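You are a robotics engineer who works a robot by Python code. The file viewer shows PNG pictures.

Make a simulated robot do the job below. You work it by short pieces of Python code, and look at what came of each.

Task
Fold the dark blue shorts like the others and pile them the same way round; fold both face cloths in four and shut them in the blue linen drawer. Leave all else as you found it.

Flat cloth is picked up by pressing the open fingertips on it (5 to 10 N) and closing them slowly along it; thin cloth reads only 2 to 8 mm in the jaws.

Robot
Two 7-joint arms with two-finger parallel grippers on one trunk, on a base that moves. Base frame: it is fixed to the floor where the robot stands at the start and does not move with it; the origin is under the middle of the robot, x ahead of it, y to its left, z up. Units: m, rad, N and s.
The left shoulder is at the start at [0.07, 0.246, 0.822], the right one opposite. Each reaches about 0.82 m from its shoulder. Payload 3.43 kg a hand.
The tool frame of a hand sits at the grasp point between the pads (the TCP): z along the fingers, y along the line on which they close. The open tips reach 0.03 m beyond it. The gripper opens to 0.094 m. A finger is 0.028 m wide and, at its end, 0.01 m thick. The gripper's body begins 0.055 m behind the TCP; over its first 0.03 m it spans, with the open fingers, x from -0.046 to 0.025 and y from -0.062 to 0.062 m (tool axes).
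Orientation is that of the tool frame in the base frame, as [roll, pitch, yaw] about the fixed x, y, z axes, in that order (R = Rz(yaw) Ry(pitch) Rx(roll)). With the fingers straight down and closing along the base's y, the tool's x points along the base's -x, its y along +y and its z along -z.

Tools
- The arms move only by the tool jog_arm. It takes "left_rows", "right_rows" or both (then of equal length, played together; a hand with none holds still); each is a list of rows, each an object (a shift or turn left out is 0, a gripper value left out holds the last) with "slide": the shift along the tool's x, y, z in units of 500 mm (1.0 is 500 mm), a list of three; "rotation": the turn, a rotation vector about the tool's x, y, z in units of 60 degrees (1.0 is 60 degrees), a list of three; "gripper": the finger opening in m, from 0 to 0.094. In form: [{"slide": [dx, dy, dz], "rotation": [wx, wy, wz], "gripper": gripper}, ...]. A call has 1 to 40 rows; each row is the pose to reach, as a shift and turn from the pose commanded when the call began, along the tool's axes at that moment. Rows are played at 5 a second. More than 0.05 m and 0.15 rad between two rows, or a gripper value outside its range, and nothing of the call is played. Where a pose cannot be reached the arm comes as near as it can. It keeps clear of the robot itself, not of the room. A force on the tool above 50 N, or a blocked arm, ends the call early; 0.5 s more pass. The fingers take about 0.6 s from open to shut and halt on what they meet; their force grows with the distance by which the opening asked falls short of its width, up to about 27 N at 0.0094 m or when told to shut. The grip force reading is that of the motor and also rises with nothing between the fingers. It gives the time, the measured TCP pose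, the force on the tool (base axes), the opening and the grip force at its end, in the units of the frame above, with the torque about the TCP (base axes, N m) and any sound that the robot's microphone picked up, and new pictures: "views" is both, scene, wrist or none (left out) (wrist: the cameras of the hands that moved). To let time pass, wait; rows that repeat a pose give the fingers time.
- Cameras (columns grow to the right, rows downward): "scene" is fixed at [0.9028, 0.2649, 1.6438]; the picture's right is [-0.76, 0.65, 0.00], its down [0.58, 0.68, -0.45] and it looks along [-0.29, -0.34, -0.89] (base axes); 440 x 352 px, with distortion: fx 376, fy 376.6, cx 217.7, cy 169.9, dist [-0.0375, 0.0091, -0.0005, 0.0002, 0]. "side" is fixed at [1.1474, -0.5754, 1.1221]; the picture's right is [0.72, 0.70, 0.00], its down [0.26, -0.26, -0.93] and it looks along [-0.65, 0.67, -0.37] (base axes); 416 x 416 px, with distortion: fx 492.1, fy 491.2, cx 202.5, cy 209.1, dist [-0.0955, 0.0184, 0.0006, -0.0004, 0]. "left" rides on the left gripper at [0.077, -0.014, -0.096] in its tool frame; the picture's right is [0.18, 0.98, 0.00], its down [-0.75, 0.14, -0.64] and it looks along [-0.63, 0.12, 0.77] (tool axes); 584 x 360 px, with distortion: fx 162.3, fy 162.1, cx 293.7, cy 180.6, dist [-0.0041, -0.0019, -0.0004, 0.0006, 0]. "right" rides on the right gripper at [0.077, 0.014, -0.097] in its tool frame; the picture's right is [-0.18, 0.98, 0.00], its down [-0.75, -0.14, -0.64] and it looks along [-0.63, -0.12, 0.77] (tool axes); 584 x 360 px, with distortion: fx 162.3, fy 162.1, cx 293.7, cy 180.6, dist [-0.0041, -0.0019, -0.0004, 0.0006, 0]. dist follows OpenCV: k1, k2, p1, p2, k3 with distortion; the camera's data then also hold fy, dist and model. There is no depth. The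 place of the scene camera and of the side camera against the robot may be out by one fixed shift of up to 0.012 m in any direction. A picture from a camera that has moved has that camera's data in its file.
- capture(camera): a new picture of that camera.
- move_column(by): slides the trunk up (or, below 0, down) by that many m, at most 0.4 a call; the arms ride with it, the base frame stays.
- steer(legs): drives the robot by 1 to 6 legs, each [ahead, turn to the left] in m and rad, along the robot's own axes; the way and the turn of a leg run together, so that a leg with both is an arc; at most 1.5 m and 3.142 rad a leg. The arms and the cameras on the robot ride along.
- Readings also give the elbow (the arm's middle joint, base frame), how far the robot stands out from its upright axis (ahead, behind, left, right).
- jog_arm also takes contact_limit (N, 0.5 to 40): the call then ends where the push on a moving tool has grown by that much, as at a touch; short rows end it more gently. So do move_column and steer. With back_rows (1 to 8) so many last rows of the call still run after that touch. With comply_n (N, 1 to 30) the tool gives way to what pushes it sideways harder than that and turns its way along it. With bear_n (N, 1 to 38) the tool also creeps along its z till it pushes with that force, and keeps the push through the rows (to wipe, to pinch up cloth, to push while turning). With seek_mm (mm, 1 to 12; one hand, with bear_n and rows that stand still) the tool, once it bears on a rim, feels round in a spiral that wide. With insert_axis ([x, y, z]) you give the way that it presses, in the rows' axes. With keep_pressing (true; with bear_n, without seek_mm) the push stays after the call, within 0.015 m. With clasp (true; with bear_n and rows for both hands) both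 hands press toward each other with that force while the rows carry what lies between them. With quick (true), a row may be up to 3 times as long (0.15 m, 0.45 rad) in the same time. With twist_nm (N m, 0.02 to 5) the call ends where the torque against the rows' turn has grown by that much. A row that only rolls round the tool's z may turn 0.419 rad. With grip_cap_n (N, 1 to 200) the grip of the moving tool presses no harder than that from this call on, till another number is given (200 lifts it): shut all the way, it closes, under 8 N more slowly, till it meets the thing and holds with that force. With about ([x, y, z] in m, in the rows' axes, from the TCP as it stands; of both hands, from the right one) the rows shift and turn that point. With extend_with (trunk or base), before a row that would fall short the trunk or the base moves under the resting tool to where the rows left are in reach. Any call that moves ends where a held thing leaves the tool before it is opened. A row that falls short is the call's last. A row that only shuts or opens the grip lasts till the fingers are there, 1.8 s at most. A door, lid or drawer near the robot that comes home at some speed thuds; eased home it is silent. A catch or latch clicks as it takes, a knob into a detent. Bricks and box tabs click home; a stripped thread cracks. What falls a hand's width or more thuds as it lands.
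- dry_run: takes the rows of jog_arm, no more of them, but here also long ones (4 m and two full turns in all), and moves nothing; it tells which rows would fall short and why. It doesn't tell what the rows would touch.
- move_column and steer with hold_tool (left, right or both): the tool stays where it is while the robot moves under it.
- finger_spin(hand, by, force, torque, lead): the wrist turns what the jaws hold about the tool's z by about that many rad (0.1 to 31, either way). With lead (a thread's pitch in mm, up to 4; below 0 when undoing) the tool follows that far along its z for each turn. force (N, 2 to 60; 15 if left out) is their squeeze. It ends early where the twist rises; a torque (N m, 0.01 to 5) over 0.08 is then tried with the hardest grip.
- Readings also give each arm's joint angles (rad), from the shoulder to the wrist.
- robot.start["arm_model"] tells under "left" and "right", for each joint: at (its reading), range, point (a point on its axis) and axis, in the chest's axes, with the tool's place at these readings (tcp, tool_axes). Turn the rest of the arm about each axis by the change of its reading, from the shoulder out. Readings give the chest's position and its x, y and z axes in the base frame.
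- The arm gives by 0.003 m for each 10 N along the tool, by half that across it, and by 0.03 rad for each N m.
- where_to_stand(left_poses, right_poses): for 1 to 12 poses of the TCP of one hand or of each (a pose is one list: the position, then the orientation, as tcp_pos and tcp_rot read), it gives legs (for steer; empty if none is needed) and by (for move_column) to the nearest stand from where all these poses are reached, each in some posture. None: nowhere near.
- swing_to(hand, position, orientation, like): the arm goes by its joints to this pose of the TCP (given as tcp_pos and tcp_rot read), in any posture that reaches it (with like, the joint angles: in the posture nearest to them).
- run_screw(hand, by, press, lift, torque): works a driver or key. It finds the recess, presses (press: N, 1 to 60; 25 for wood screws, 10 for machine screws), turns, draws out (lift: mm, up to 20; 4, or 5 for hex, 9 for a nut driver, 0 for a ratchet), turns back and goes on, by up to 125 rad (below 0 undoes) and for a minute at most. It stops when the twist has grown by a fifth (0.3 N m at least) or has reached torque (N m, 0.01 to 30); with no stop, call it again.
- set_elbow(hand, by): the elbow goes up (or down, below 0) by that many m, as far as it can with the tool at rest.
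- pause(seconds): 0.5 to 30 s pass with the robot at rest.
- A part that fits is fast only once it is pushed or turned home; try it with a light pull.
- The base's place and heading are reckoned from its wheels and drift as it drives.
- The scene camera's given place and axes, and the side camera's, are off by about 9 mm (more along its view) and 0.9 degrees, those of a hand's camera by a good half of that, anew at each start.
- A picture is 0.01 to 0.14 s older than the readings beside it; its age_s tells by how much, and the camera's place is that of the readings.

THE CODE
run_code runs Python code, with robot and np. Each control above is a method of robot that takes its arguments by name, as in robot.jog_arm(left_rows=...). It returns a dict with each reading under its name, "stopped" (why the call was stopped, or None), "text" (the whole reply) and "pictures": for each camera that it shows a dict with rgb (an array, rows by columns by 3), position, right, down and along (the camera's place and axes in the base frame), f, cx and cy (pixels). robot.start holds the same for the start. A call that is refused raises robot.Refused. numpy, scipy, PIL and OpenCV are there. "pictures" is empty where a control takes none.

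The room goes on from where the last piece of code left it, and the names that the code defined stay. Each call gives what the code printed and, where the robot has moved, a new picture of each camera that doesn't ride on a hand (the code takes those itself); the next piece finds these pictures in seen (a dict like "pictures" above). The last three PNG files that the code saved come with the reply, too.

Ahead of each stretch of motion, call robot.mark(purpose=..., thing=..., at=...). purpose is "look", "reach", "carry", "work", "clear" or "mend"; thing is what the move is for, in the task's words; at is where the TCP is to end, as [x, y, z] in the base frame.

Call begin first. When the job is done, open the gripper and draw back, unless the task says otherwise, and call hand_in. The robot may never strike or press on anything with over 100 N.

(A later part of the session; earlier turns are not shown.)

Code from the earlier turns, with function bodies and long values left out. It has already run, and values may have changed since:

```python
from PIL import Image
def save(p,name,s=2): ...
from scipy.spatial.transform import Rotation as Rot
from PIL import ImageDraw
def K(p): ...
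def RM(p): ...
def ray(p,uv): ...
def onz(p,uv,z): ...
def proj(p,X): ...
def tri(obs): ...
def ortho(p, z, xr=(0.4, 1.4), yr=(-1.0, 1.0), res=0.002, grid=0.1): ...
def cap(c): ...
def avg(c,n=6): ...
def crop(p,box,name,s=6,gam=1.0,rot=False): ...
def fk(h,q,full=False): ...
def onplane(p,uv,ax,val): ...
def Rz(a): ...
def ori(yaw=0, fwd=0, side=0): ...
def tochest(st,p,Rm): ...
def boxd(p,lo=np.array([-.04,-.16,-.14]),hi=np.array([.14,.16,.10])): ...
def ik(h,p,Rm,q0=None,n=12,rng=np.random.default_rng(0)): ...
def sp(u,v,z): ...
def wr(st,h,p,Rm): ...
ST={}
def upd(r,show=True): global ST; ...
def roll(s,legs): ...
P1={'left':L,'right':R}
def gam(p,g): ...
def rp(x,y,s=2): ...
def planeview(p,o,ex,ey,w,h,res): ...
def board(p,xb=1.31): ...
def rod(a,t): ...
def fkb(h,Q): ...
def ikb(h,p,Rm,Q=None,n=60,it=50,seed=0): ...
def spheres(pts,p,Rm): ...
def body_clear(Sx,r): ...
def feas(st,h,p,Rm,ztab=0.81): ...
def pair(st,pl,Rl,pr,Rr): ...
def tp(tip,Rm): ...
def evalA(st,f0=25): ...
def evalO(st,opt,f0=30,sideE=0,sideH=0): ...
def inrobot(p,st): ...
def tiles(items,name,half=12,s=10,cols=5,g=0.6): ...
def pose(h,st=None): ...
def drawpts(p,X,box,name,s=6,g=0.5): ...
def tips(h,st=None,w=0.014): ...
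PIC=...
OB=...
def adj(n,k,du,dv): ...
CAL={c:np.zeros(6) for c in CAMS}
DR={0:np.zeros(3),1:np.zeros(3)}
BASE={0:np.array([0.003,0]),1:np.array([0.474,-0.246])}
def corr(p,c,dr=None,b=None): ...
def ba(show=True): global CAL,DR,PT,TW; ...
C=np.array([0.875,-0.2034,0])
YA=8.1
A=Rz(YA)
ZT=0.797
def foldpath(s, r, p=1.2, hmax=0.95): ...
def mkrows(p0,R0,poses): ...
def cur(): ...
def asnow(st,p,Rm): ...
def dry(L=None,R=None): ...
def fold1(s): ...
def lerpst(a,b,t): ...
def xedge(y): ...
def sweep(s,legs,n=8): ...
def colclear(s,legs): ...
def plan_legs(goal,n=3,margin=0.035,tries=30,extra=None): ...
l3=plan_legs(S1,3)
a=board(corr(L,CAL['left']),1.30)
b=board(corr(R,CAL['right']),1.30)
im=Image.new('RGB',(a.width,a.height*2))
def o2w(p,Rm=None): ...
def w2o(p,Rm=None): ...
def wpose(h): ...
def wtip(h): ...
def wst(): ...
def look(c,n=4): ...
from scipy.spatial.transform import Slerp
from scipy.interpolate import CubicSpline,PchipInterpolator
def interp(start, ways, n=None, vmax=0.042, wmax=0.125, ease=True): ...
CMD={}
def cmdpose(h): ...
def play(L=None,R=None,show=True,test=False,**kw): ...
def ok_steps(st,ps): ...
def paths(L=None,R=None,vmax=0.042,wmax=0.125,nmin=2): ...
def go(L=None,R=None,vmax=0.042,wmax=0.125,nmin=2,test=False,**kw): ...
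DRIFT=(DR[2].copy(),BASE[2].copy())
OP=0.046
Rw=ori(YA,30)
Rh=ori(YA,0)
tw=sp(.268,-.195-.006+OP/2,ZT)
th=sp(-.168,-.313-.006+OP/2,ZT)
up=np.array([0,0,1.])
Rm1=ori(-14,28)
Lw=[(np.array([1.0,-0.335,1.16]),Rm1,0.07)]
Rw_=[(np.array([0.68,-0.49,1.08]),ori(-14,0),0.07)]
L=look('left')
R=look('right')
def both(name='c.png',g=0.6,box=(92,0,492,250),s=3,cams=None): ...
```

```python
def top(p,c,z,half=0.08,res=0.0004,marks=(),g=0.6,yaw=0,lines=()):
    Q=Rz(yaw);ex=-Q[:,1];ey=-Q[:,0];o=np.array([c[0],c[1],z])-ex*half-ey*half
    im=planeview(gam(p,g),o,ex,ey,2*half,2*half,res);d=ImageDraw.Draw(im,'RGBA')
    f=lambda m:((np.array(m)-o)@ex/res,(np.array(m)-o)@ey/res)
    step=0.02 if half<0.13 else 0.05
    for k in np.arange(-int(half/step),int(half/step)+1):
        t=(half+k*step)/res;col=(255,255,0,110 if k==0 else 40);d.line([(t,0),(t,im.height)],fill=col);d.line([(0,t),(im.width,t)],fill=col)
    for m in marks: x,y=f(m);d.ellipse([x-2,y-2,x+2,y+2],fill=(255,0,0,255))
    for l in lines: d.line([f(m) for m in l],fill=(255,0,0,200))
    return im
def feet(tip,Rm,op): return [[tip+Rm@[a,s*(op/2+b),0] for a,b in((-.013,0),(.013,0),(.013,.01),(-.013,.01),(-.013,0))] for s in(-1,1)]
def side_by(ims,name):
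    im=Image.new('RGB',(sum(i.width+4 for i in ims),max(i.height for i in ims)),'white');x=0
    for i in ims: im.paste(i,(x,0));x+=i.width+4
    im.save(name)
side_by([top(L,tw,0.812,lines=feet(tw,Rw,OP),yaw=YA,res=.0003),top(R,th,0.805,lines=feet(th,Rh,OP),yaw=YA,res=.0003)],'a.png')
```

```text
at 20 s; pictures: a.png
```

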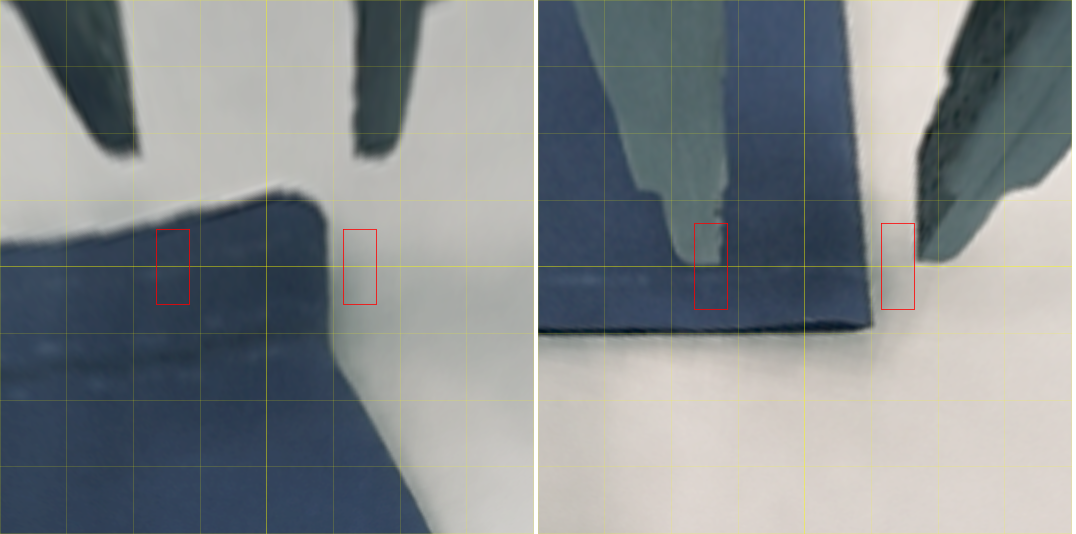

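```python
tw=tw+A@[0,-0.001,0];th=th+A@[0.001,-0.002,0]
gl=tw+up*.0065-Rw[:,2]*.009;gr=th+up*.008
go([(tp(gl,Rw),Rw,OP)],[(tp(gr,Rh),Rh,OP)],vmax=0.015,contact_limit=6)
def hold(n): return [{'slide':[0,0,0]} for i in range(n)]
r=upd(robot.jog_arm(left_rows=hold(6),right_rows=hold(6),bear_n=7));CMD.clear()
print(wtip('left'),wtip('right'))
L=look('left');R=look('right');both('a.png',box=(192,80,392,210),s=5)
```

```text
t 22.2 stopped: None base [0.4227, -0.0632, -0.777] chest z 1.0523
  left [1.1512, -0.3349, 0.8369] [-3.14, 0.524, -2.984] F [-0.6, -1.9, 0.1] op 0.0458 g 0.0 elb [0.813, -0.163, 1.137]
  right [0.7595, -0.5172, 0.8347] [3.142, -0.003, -2.981] F [-0.2, -0.4, 0.3] op 0.0464 g 0.1 elb [0.426, -0.552, 1.044]
  >> left joints allow a turn about the tool's z of: [4.887, -1.92] | right joints allow a turn about the tool's z of: [3.316, -3.84]
t 23.6 stopped: None base [0.4227, -0.0632, -0.779] chest z 1.0523
  left [1.1525, -0.3342, 0.8346] [-3.142, 0.525, -2.984] F [-2.6, -2.8, 5.0] op 0.0458 g 0.1 elb [0.815, -0.162, 1.133]
  right [0.759, -0.5169, 0.8329] [3.14, 0.0, -2.981] F [1.7, -0.9, 6.6] op 0.0462 g 0.1 elb [0.427, -0.552, 1.043]
  >> left joints allow a turn about the tool's z of: [4.887, -1.92] | right joints allow a turn about the tool's z of: [3.316, -3.84]
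[ 1.16276421 -0.34352859  0.80864028] [ 0.75136107 -0.52167473  0.80290004]
at 24 s; pictures: scene, side, a.png
```

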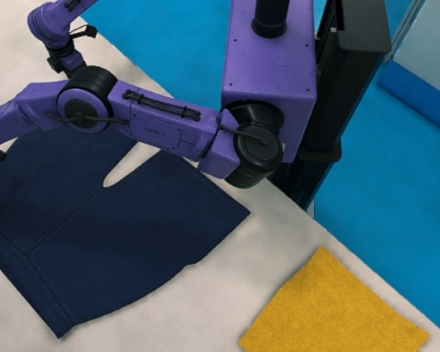

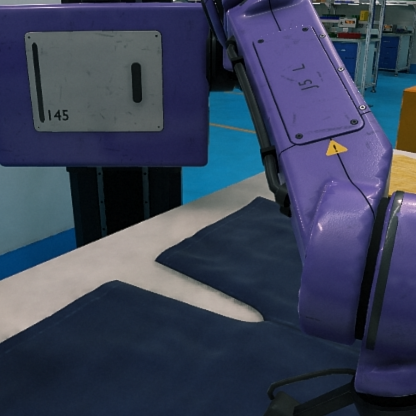

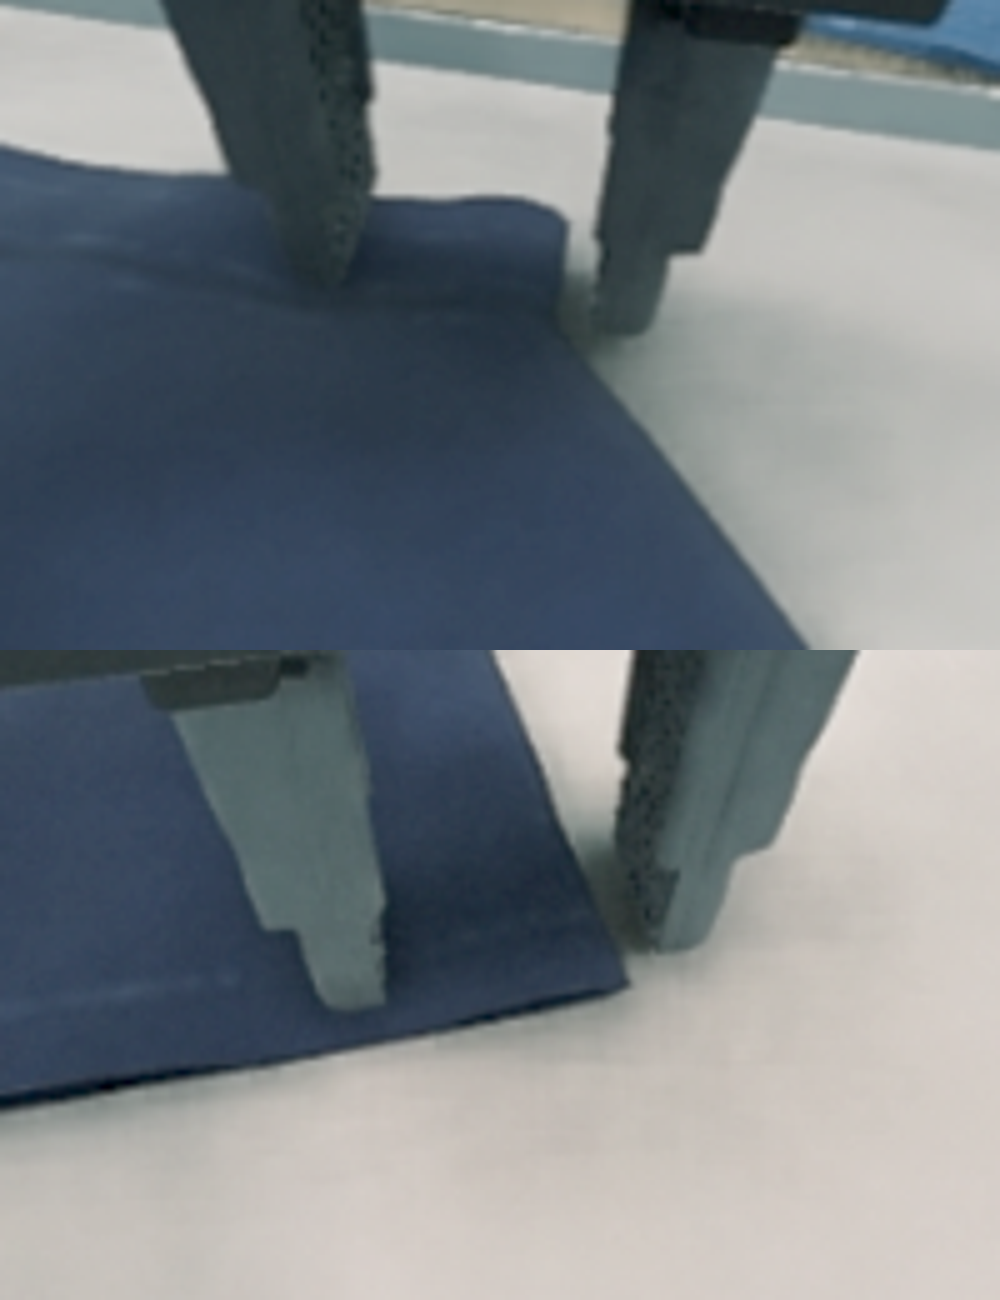

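```python
def pinch_rows(op,shift,n=9,pre=1):
    rows=hold(pre)
    for k in range(1,n+1):
        t=k/n;rows.append({'slide':[0,shift*t/0.5,0],'gripper':float(max(0,op*(1-t)))})
    return rows+[dict(rows[-1]) for i in range(2)]
robot.mark(purpose='work',thing='dark blue shorts',at=[float(v) for v in pose('left')[0]+pose('left')[1][:,1]*.018])
r=upd(robot.jog_arm(left_rows=pinch_rows(OP,.018),right_rows=pinch_rows(OP,.018),bear_n=7));CMD.clear()
print(wtip('left'),wtip('right'))
L=look('left');R=look('right');both('a.png',box=(192,80,392,210),s=5)
```

```text
t 26.3 stopped: None base [0.4227, -0.0632, -0.779] chest z 1.0523
  left [1.1506, -0.3171, 0.8347] [-3.136, 0.529, -2.985] F [-1.2, -4.0, 5.7] op 0.0084 g 9.7 elb [0.81, -0.16, 1.148]
  right [0.7558, -0.4987, 0.8331] [-3.14, 0.007, -2.988] F [1.2, -2.1, 8.3] op 0.0076 g 5.0 elb [0.425, -0.553, 1.0459]
  >> left joints allow a turn about the tool's z of: [4.887, -1.92] | right joints allow a turn about the tool's z of: [3.316, -3.84]
[ 1.1612811  -0.32657782  0.80880104] [ 0.74868833 -0.50348958  0.80310077]
at 26 s; pictures: scene, side, a.png
```

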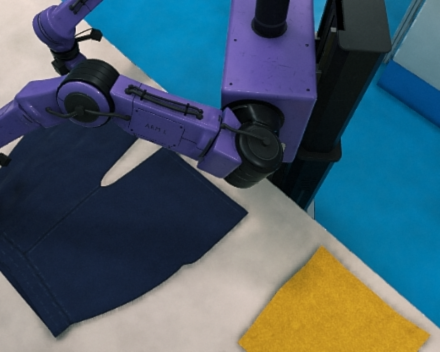

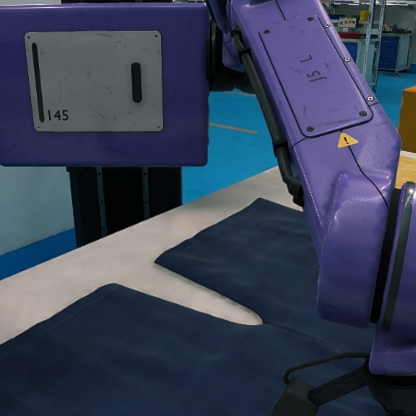

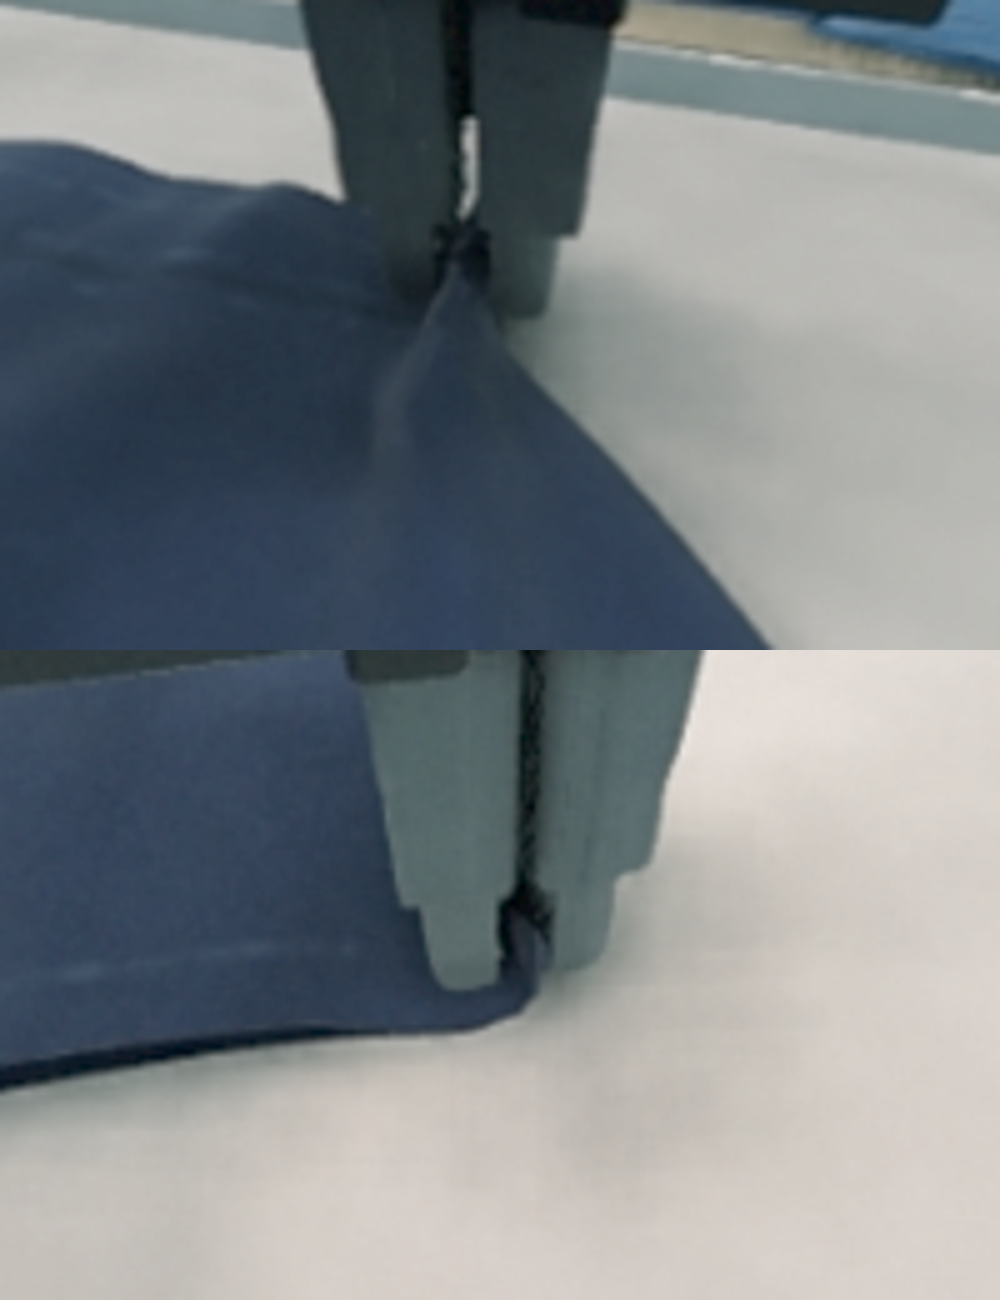

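```python
ZT=0.800
def uvz(p): return (np.array(p)-C)@A
Sx=look('scene',6)
tiles([(Sx,[247.5,213],'hemLo'),(Sx,[55.5,337],'waistL'),(Sx,[164,145],'hemLi'),(Sx,[100,187],'crotch')],'b.png',half=10,s=10)
print(uvz(onz(Sx,[[247.5,213],[55.5,337],[164,145],[100,187]],0.808)).round(3))
gw=uvz(wtip('left'));gh=uvz(wtip('right'));print(gw,gh)
V0=-0.005
def fold1(s):
    vw,hw=foldpath(s,V0-gw[1]);vh,hh=foldpath(s,V0-gh[1],hmax=0.97)
    Rw=ori(YA,30,-25*min(1,s/.6));Rh=ori(YA,0,0)
    return tp(sp(gw[0],V0+vw,gw[2]+hw+.02*s),Rw),Rw,tp(sp(gh[0],V0+vh,gh[2]+hh+.02*s),Rh),Rh
def foldrows(f,s0,s1,n):
    t=np.arange(1,n+1)/n;t=t-0.4*np.sin(2*np.pi*t)/(2*np.pi);q=[f(s0+(s1-s0)*x) for x in t]
    return [(a[0],a[1]) for a in q],[(a[2],a[3]) for a in q]
l,r_=foldrows(fold1,0,0.6,22)
play(l,r_,test=True)
robot.mark(purpose='work',thing='dark blue shorts',at=[float(v) for v in w2o(fold1(1)[0])])
play(l,r_)
L=look('left');R=look('right');both('a.png',box=(0,0,584,260),s=2)
```

```text
[[-0.182  0.311  0.808]
 [ 0.289  0.187  0.808]
 [-0.183  0.032  0.808]
 [ 0.004 -0.002  0.808]]
[ 0.26606916 -0.16228632  0.80880104] [-0.16733454 -0.27929831  0.80310077]
every row is in reach
t 31.3 stopped: None base [0.4227, -0.0632, -0.777] chest z 1.0518
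  left [1.1192, -0.1091, 0.9709] [-2.655, 0.464, -2.745] F [-0.7, -0.8, -0.1] op 0.008 g 9.5 elb [0.767, 0.059, 1.316]
  right [0.7027, -0.1558, 1.068] [3.136, -0.011, -2.979] F [0.4, -0.3, -0.6] op 0.0028 g 27.1 elb [0.485, -0.41, 1.241]
  >> left joints allow a turn about the tool's z of: [4.189, -3.316] | right joints allow a turn about the tool's z of: [2.269, -5.236]
at 32 s; pictures: scene, side, b.png, a.png
```

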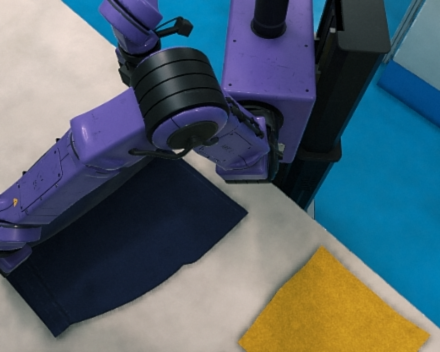

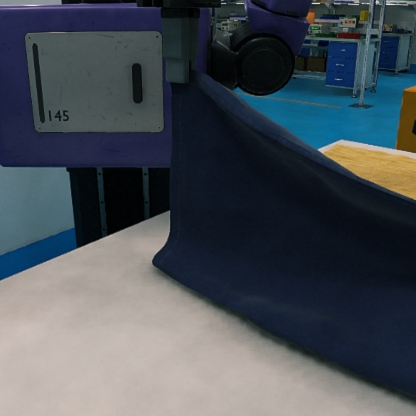

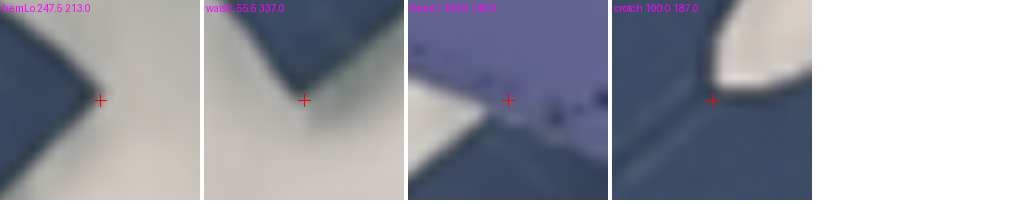

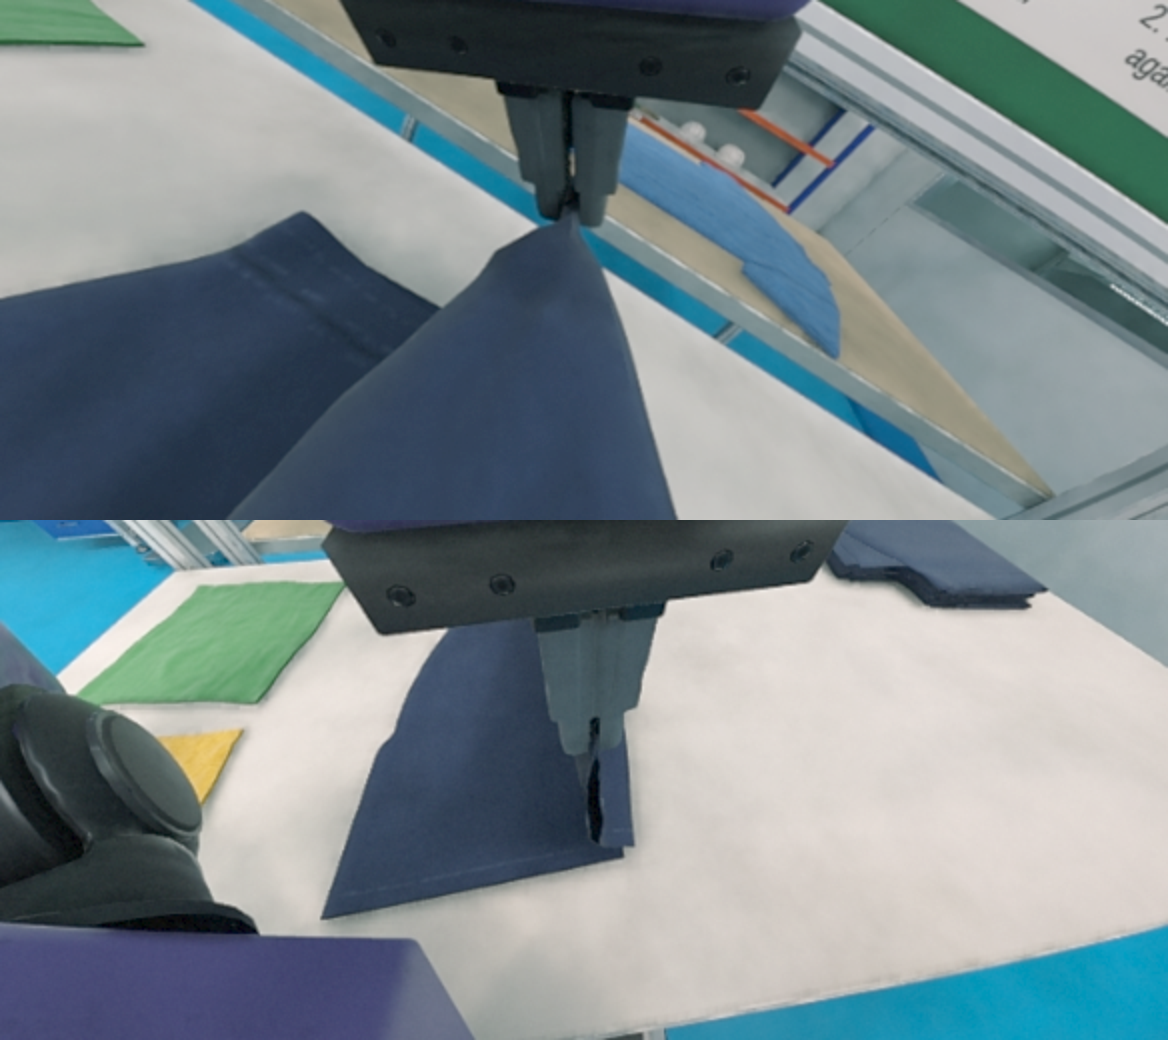

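```python
legs=[[-0.075,0.0],[-0.04,0.42]]
w=wst();sw=sweep([w[0],w[1],np.radians(w[2])],legs,4)
print([pair((a,b,np.degrees(c),w[3]),*fold1(.6)) for a,b,c in sw],sw[-1])
e=(sw[-1][0],sw[-1][1],np.degrees(sw[-1][2]),w[3]);print([pair(e,*fold1(s)) for s in(.7,.8,.9,1)])
r=upd(robot.steer(legs=legs,hold_tool='both'));CMD.clear()
L=look('left');R=look('right');both('a.png',box=(0,0,584,260),s=2)
side_by([top(L,sp(.25,.15,0),0.812,half=.12,yaw=YA,res=.0005,marks=[sp(.289,.187,0)]),top(R,sp(-.1,.2,0),0.806,half=.24,yaw=YA,res=.001,marks=[sp(-.182,.311,0),sp(-.183,.032,0)])],'b.png')
```

```text
[0.033, 0.034, 0.035, 0.035, 0.05, 0.065, 0.079, 0.087] [ 0.33701156  0.01291886 -0.37378159]
[0.083, 0.07, 0.057, 0.041]
t 37.8 stopped: None base [0.3374, 0.0079, -0.36] chest z 1.0519
  left [1.1181, -0.1121, 0.9708] [-2.653, 0.468, -2.742] F [-1.2, 0.6, -0.2] op 0.008 g 9.1 elb [0.721, 0.095, 1.183]
  right [0.7016, -0.158, 1.0681] [3.14, -0.009, -2.979] F [0.8, 0.1, -0.8] op 0.0028 g 27.0 elb [0.487, -0.412, 1.222]
at 38 s; pictures: scene, side, a.png, b.png
```

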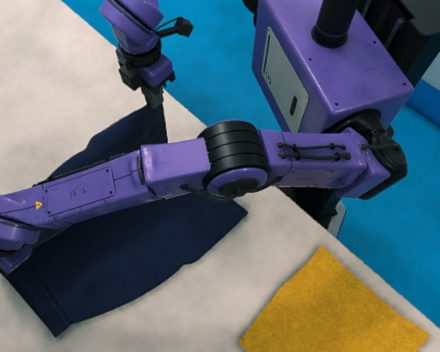

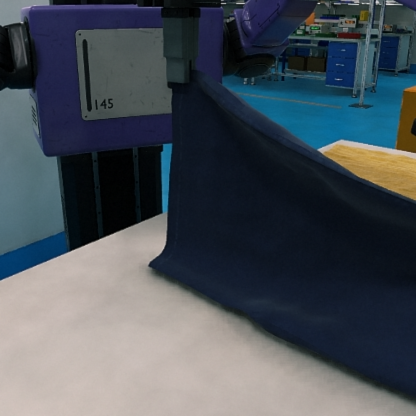

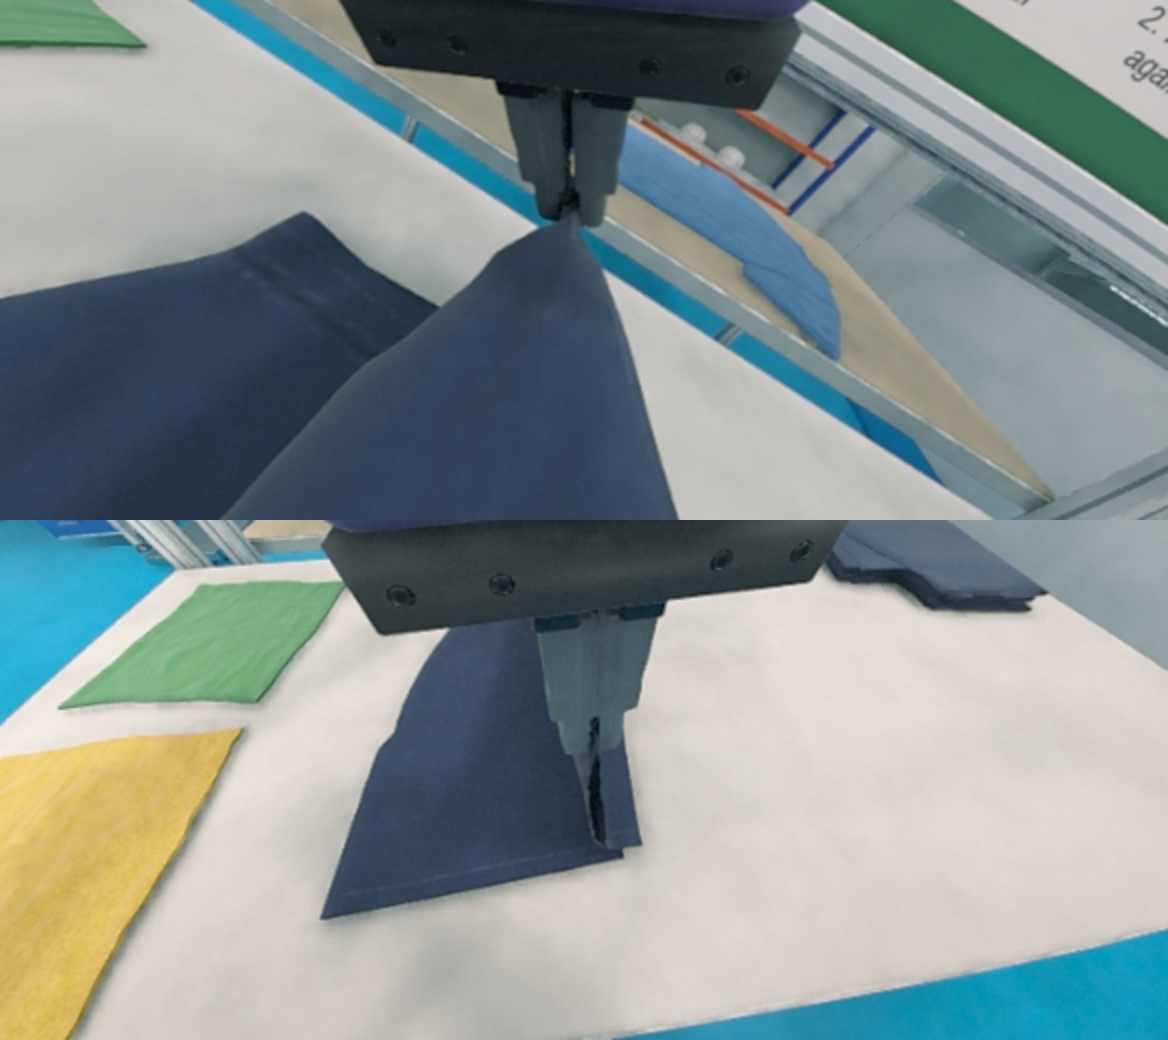

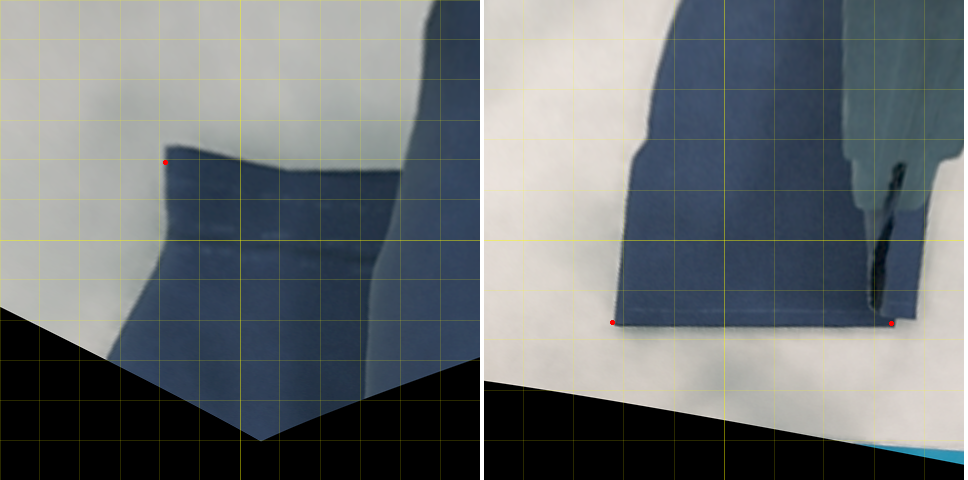

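```python
Rw=ori(YA,30,-25);Rh=ori(YA,0,0)
def W(u,v,h): return (tp(sp(u,v,gw[2]+h),Rw),Rw)
def H(u,v,h,R_=None): R_=Rh if R_ is None else R_;return (tp(sp(u,v,0.81+h),R_),R_)
print(uvz(wtip('left')),uvz(wtip('right')))
lw=[W(.267,.07,.115),W(.268,.095,.09)];rw=[H(-.166,.125,.218),H(-.165,.19,.165)]
go(lw,rw,vmax=0.022)
L=look('left');R=look('right');both('a.png',box=(0,0,584,260),s=2)
side_by([top(L,sp(.25,.15,0),0.812,half=.12,yaw=YA,res=.0005,marks=[sp(.289,.187,0)]),top(R,sp(-.1,.2,0),0.808,half=.24,yaw=YA,res=.001,marks=[sp(-.182,.311,0),sp(-.183,.032,0)])],'b.png')
```

```text
[0.26609152 0.03464932 0.94715856] [-0.16767962  0.06578123  1.03810125]
t 40.1 stopped: None base [0.3374, 0.0079, -0.36] chest z 1.0514
  left [1.1104, -0.0523, 0.9226] [-2.653, 0.468, -2.742] F [-1.1, 0.2, 0.1] op 0.008 g 8.9 elb [0.724, 0.128, 1.203]
  right [0.684, -0.0337, 1.0046] [-3.138, 0.002, -2.983] F [1.3, -0.8, -0.4] op 0.0028 g 27.0 elb [0.538, -0.335, 1.219]
  >> left joints allow a turn about the tool's z of: [4.538, -2.618] | right joints allow a turn about the tool's z of: [2.269, -5.411]
at 40 s; pictures: scene, side, a.png, b.png
```

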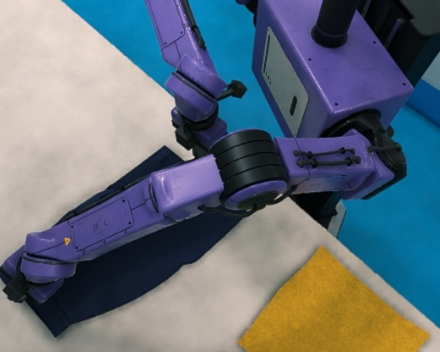

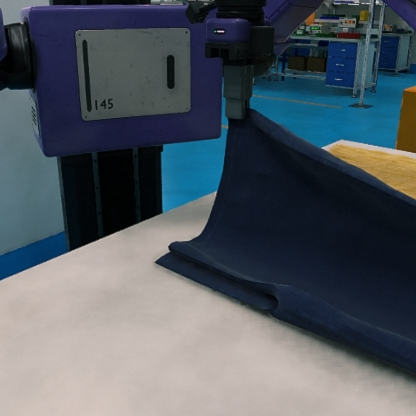

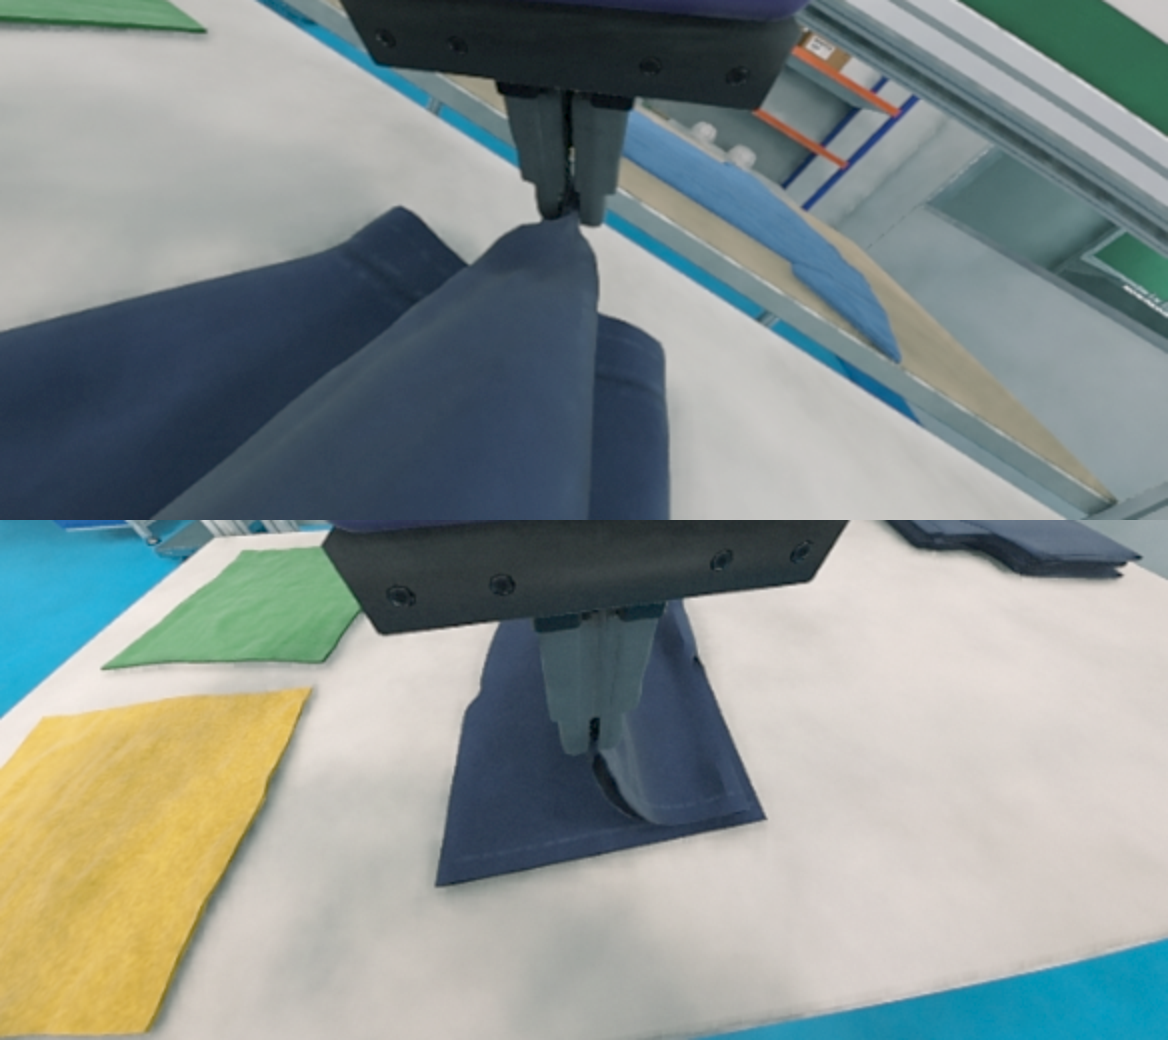

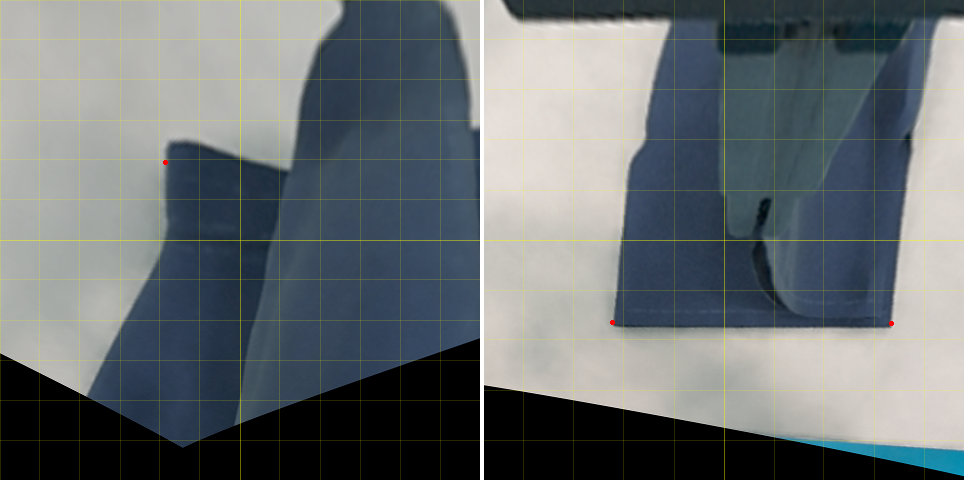

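```python
Rh2=ori(YA,0,-12)
lw=[W(.269,.13,.055),W(.27,.156,.022)];rw=[H(-.166,.245,.095,ori(YA,0,-6)),H(-.166,.293,.018,Rh2)]
go(lw,rw,vmax=0.022,test=True)
go(lw,rw,vmax=0.022)
print(uvz(wtip('left')),uvz(wtip('right')))
L=look('left');R=look('right');both('a.png',box=(92,20,492,230),s=3)
```

```text
10 rows
every row is in reach
t 43.3 stopped: None base [0.3374, 0.0079, -0.36] chest z 1.0524
  left [1.1026, 0.0087, 0.8542] [-2.653, 0.468, -2.742] F [-2.0, 0.6, -0.9] op 0.008 g 9.4 elb [0.741, 0.167, 1.192]
  right [0.6667, 0.0731, 0.8573] [-2.93, 0.005, -2.986] F [2.2, -1.1, -0.1] op 0.0028 g 26.9 elb [0.596, -0.209, 1.121]
  >> left joints allow a turn about the tool's z of: [4.538, -3.142] | right joints allow a turn about the tool's z of: [0.0, -2.967]
[0.26981033 0.15638288 0.83055856] [-0.16534629  0.29314617  0.82796944]
at 44 s; pictures: scene, side, a.png
```

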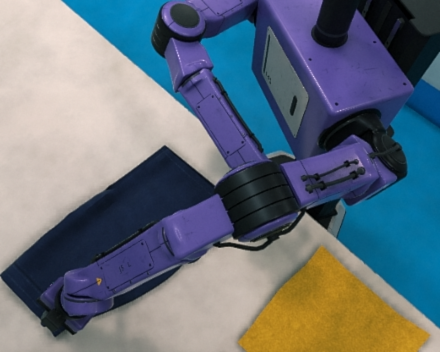

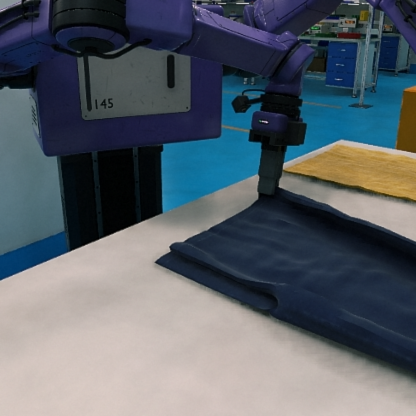

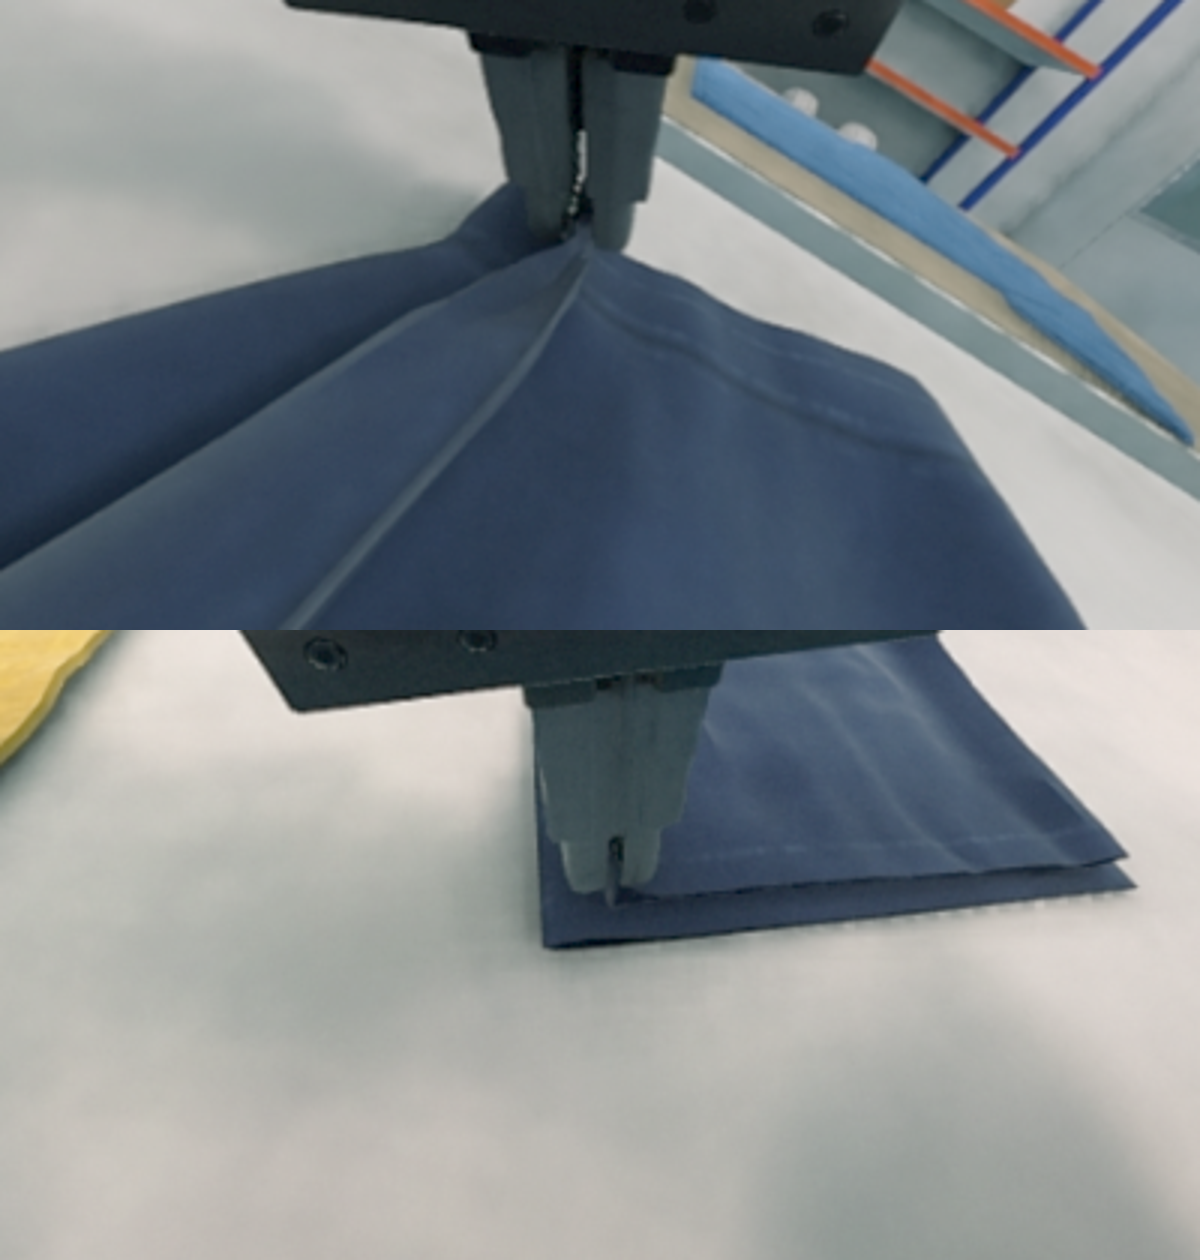

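```python
lw=[W(.27,.168,.026)+(0.022,),W(.27,.195,.034)+(0.03,),W(.25,.215,.085)+(0.04,),(tp(sp(.2,.2,0.98),ori(YA,15,-5)),ori(YA,15,-5),.05)]
rw=[H(-.166,.302,.017,Rh2)+(0.02,),H(-.166,.318,.022,ori(YA,0,-8))+(0.025,),H(-.15,.31,.07,Rh)+(0.04,),H(-.11,.2,.17,Rh)+(.05,)]
go(lw,rw,test=True)
robot.mark(purpose='clear',thing='dark blue shorts',at=[float(v) for v in w2o(lw[-1][0])])
go(lw[:2],rw[:2],vmax=0.006)
go(lw[2:],rw[2:],vmax=0.035)
L=look('left');R=look('right');both('a.png',box=(0,0,584,260),s=2)
side_by([top(L,sp(.2,.12,0),0.825,half=.2,yaw=YA,res=.0008),top(R,sp(.05,.15,0),0.818,half=.3,yaw=YA,res=.001)],'b.png')
```

```text
8 rows
every row is in reach
t 45.7 stopped: None base [0.3374, 0.0079, -0.36] chest z 1.0519
  left [1.0963, 0.0469, 0.8666] [-2.648, 0.471, -2.74] F [-0.6, 0.9, -0.7] op 0.0296 g 0.0 elb [0.734, 0.199, 1.208]
  right [0.6626, 0.0963, 0.8617] [-3.0, 0.0, -2.985] F [0.2, -1.0, -0.1] op 0.0242 g 0.0 elb [0.601, -0.206, 1.089]
  >> left joints allow a turn about the tool's z of: [4.538, -3.316] | right joints allow a turn about the tool's z of: [0.175, -1.571]
t 47.7 stopped: None base [0.3373, 0.0079, -0.36] chest z 1.0511
  left [1.0348, 0.034, 1.009] [-3.051, 0.264, -2.955] F [0.7, 0.1, -0.8] op 0.0496 g 0.0 elb [0.678, 0.16, 1.267]
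  right [0.7375, -0.0167, 1.0101] [3.14, -0.004, -2.984] F [0.0, 0.0, -0.2] op 0.05 g 0.0 elb [0.586, -0.311, 1.14]
  >> left joints allow a turn about the tool's z of: [4.538, -2.443] | right joints allow a turn about the tool's z of: [2.094, -5.236]
at 48 s; pictures: scene, side, a.png, b.png
```

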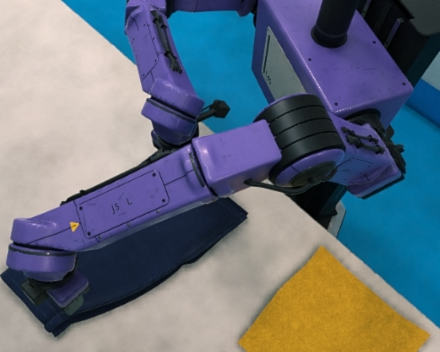

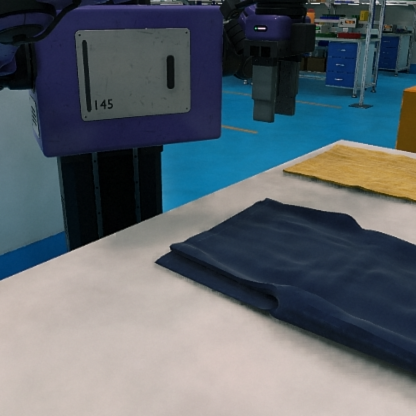

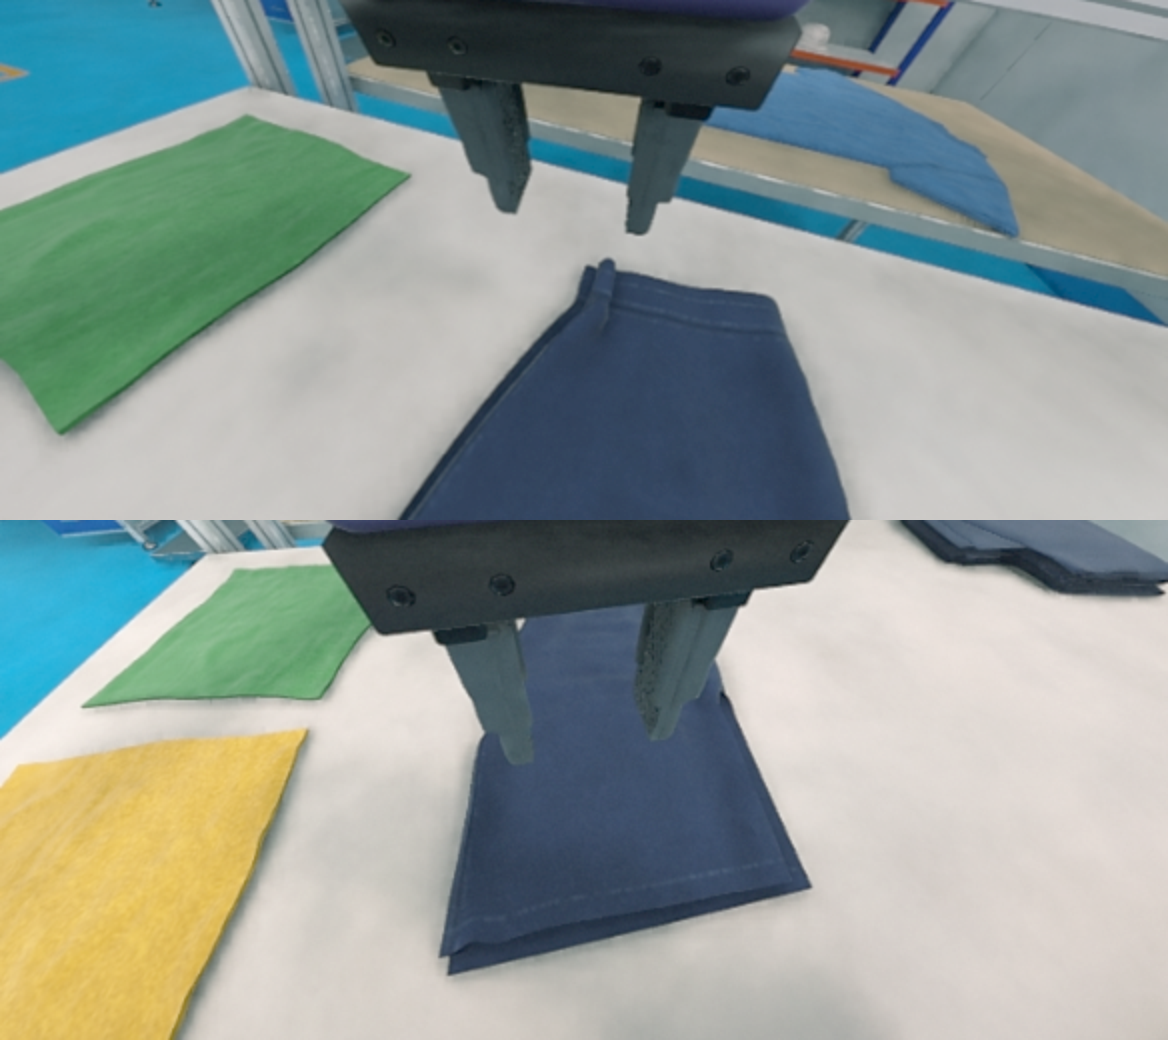

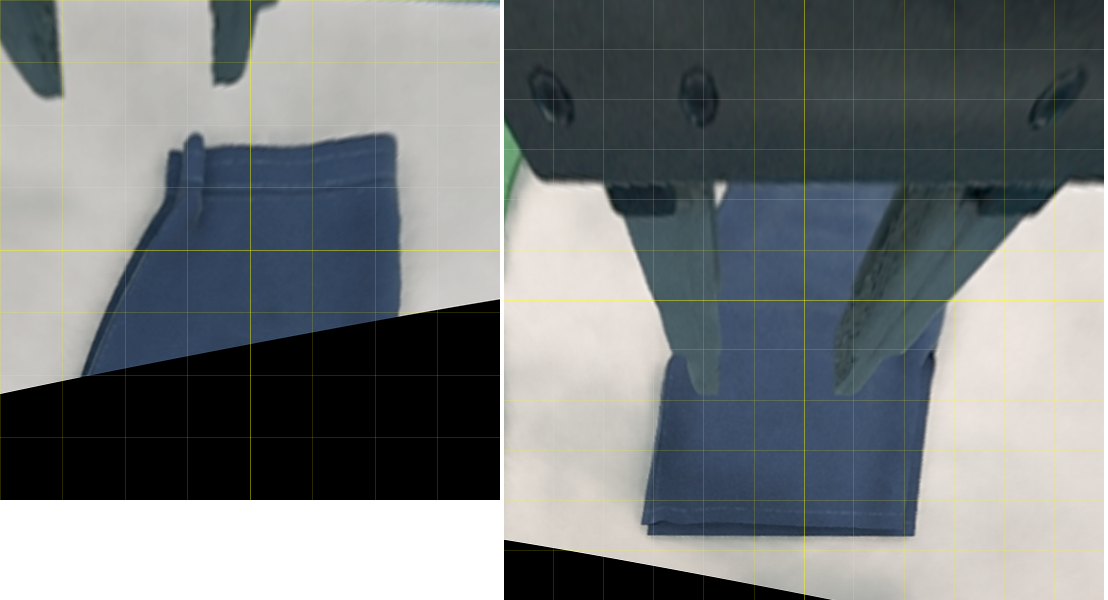

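```python
L=look('left',8);R=look('right',8);L3,R3=L,R
crop(L,(180,170,330,250),'a.png',8,0.45,True)
crop(R,(0,300,160,360),'b.png',7,0.45,True)
Lp=corr(P1['left'],CAL['left'],DR[1],BASE[1])
side_by([top(Lp,[1.17,-0.8],z,half=.2,res=.0007,g=.5) for z in(0.808,0.85)],'c.png')
```

```text
at 48 s; pictures: a.png, b.png, c.png
```

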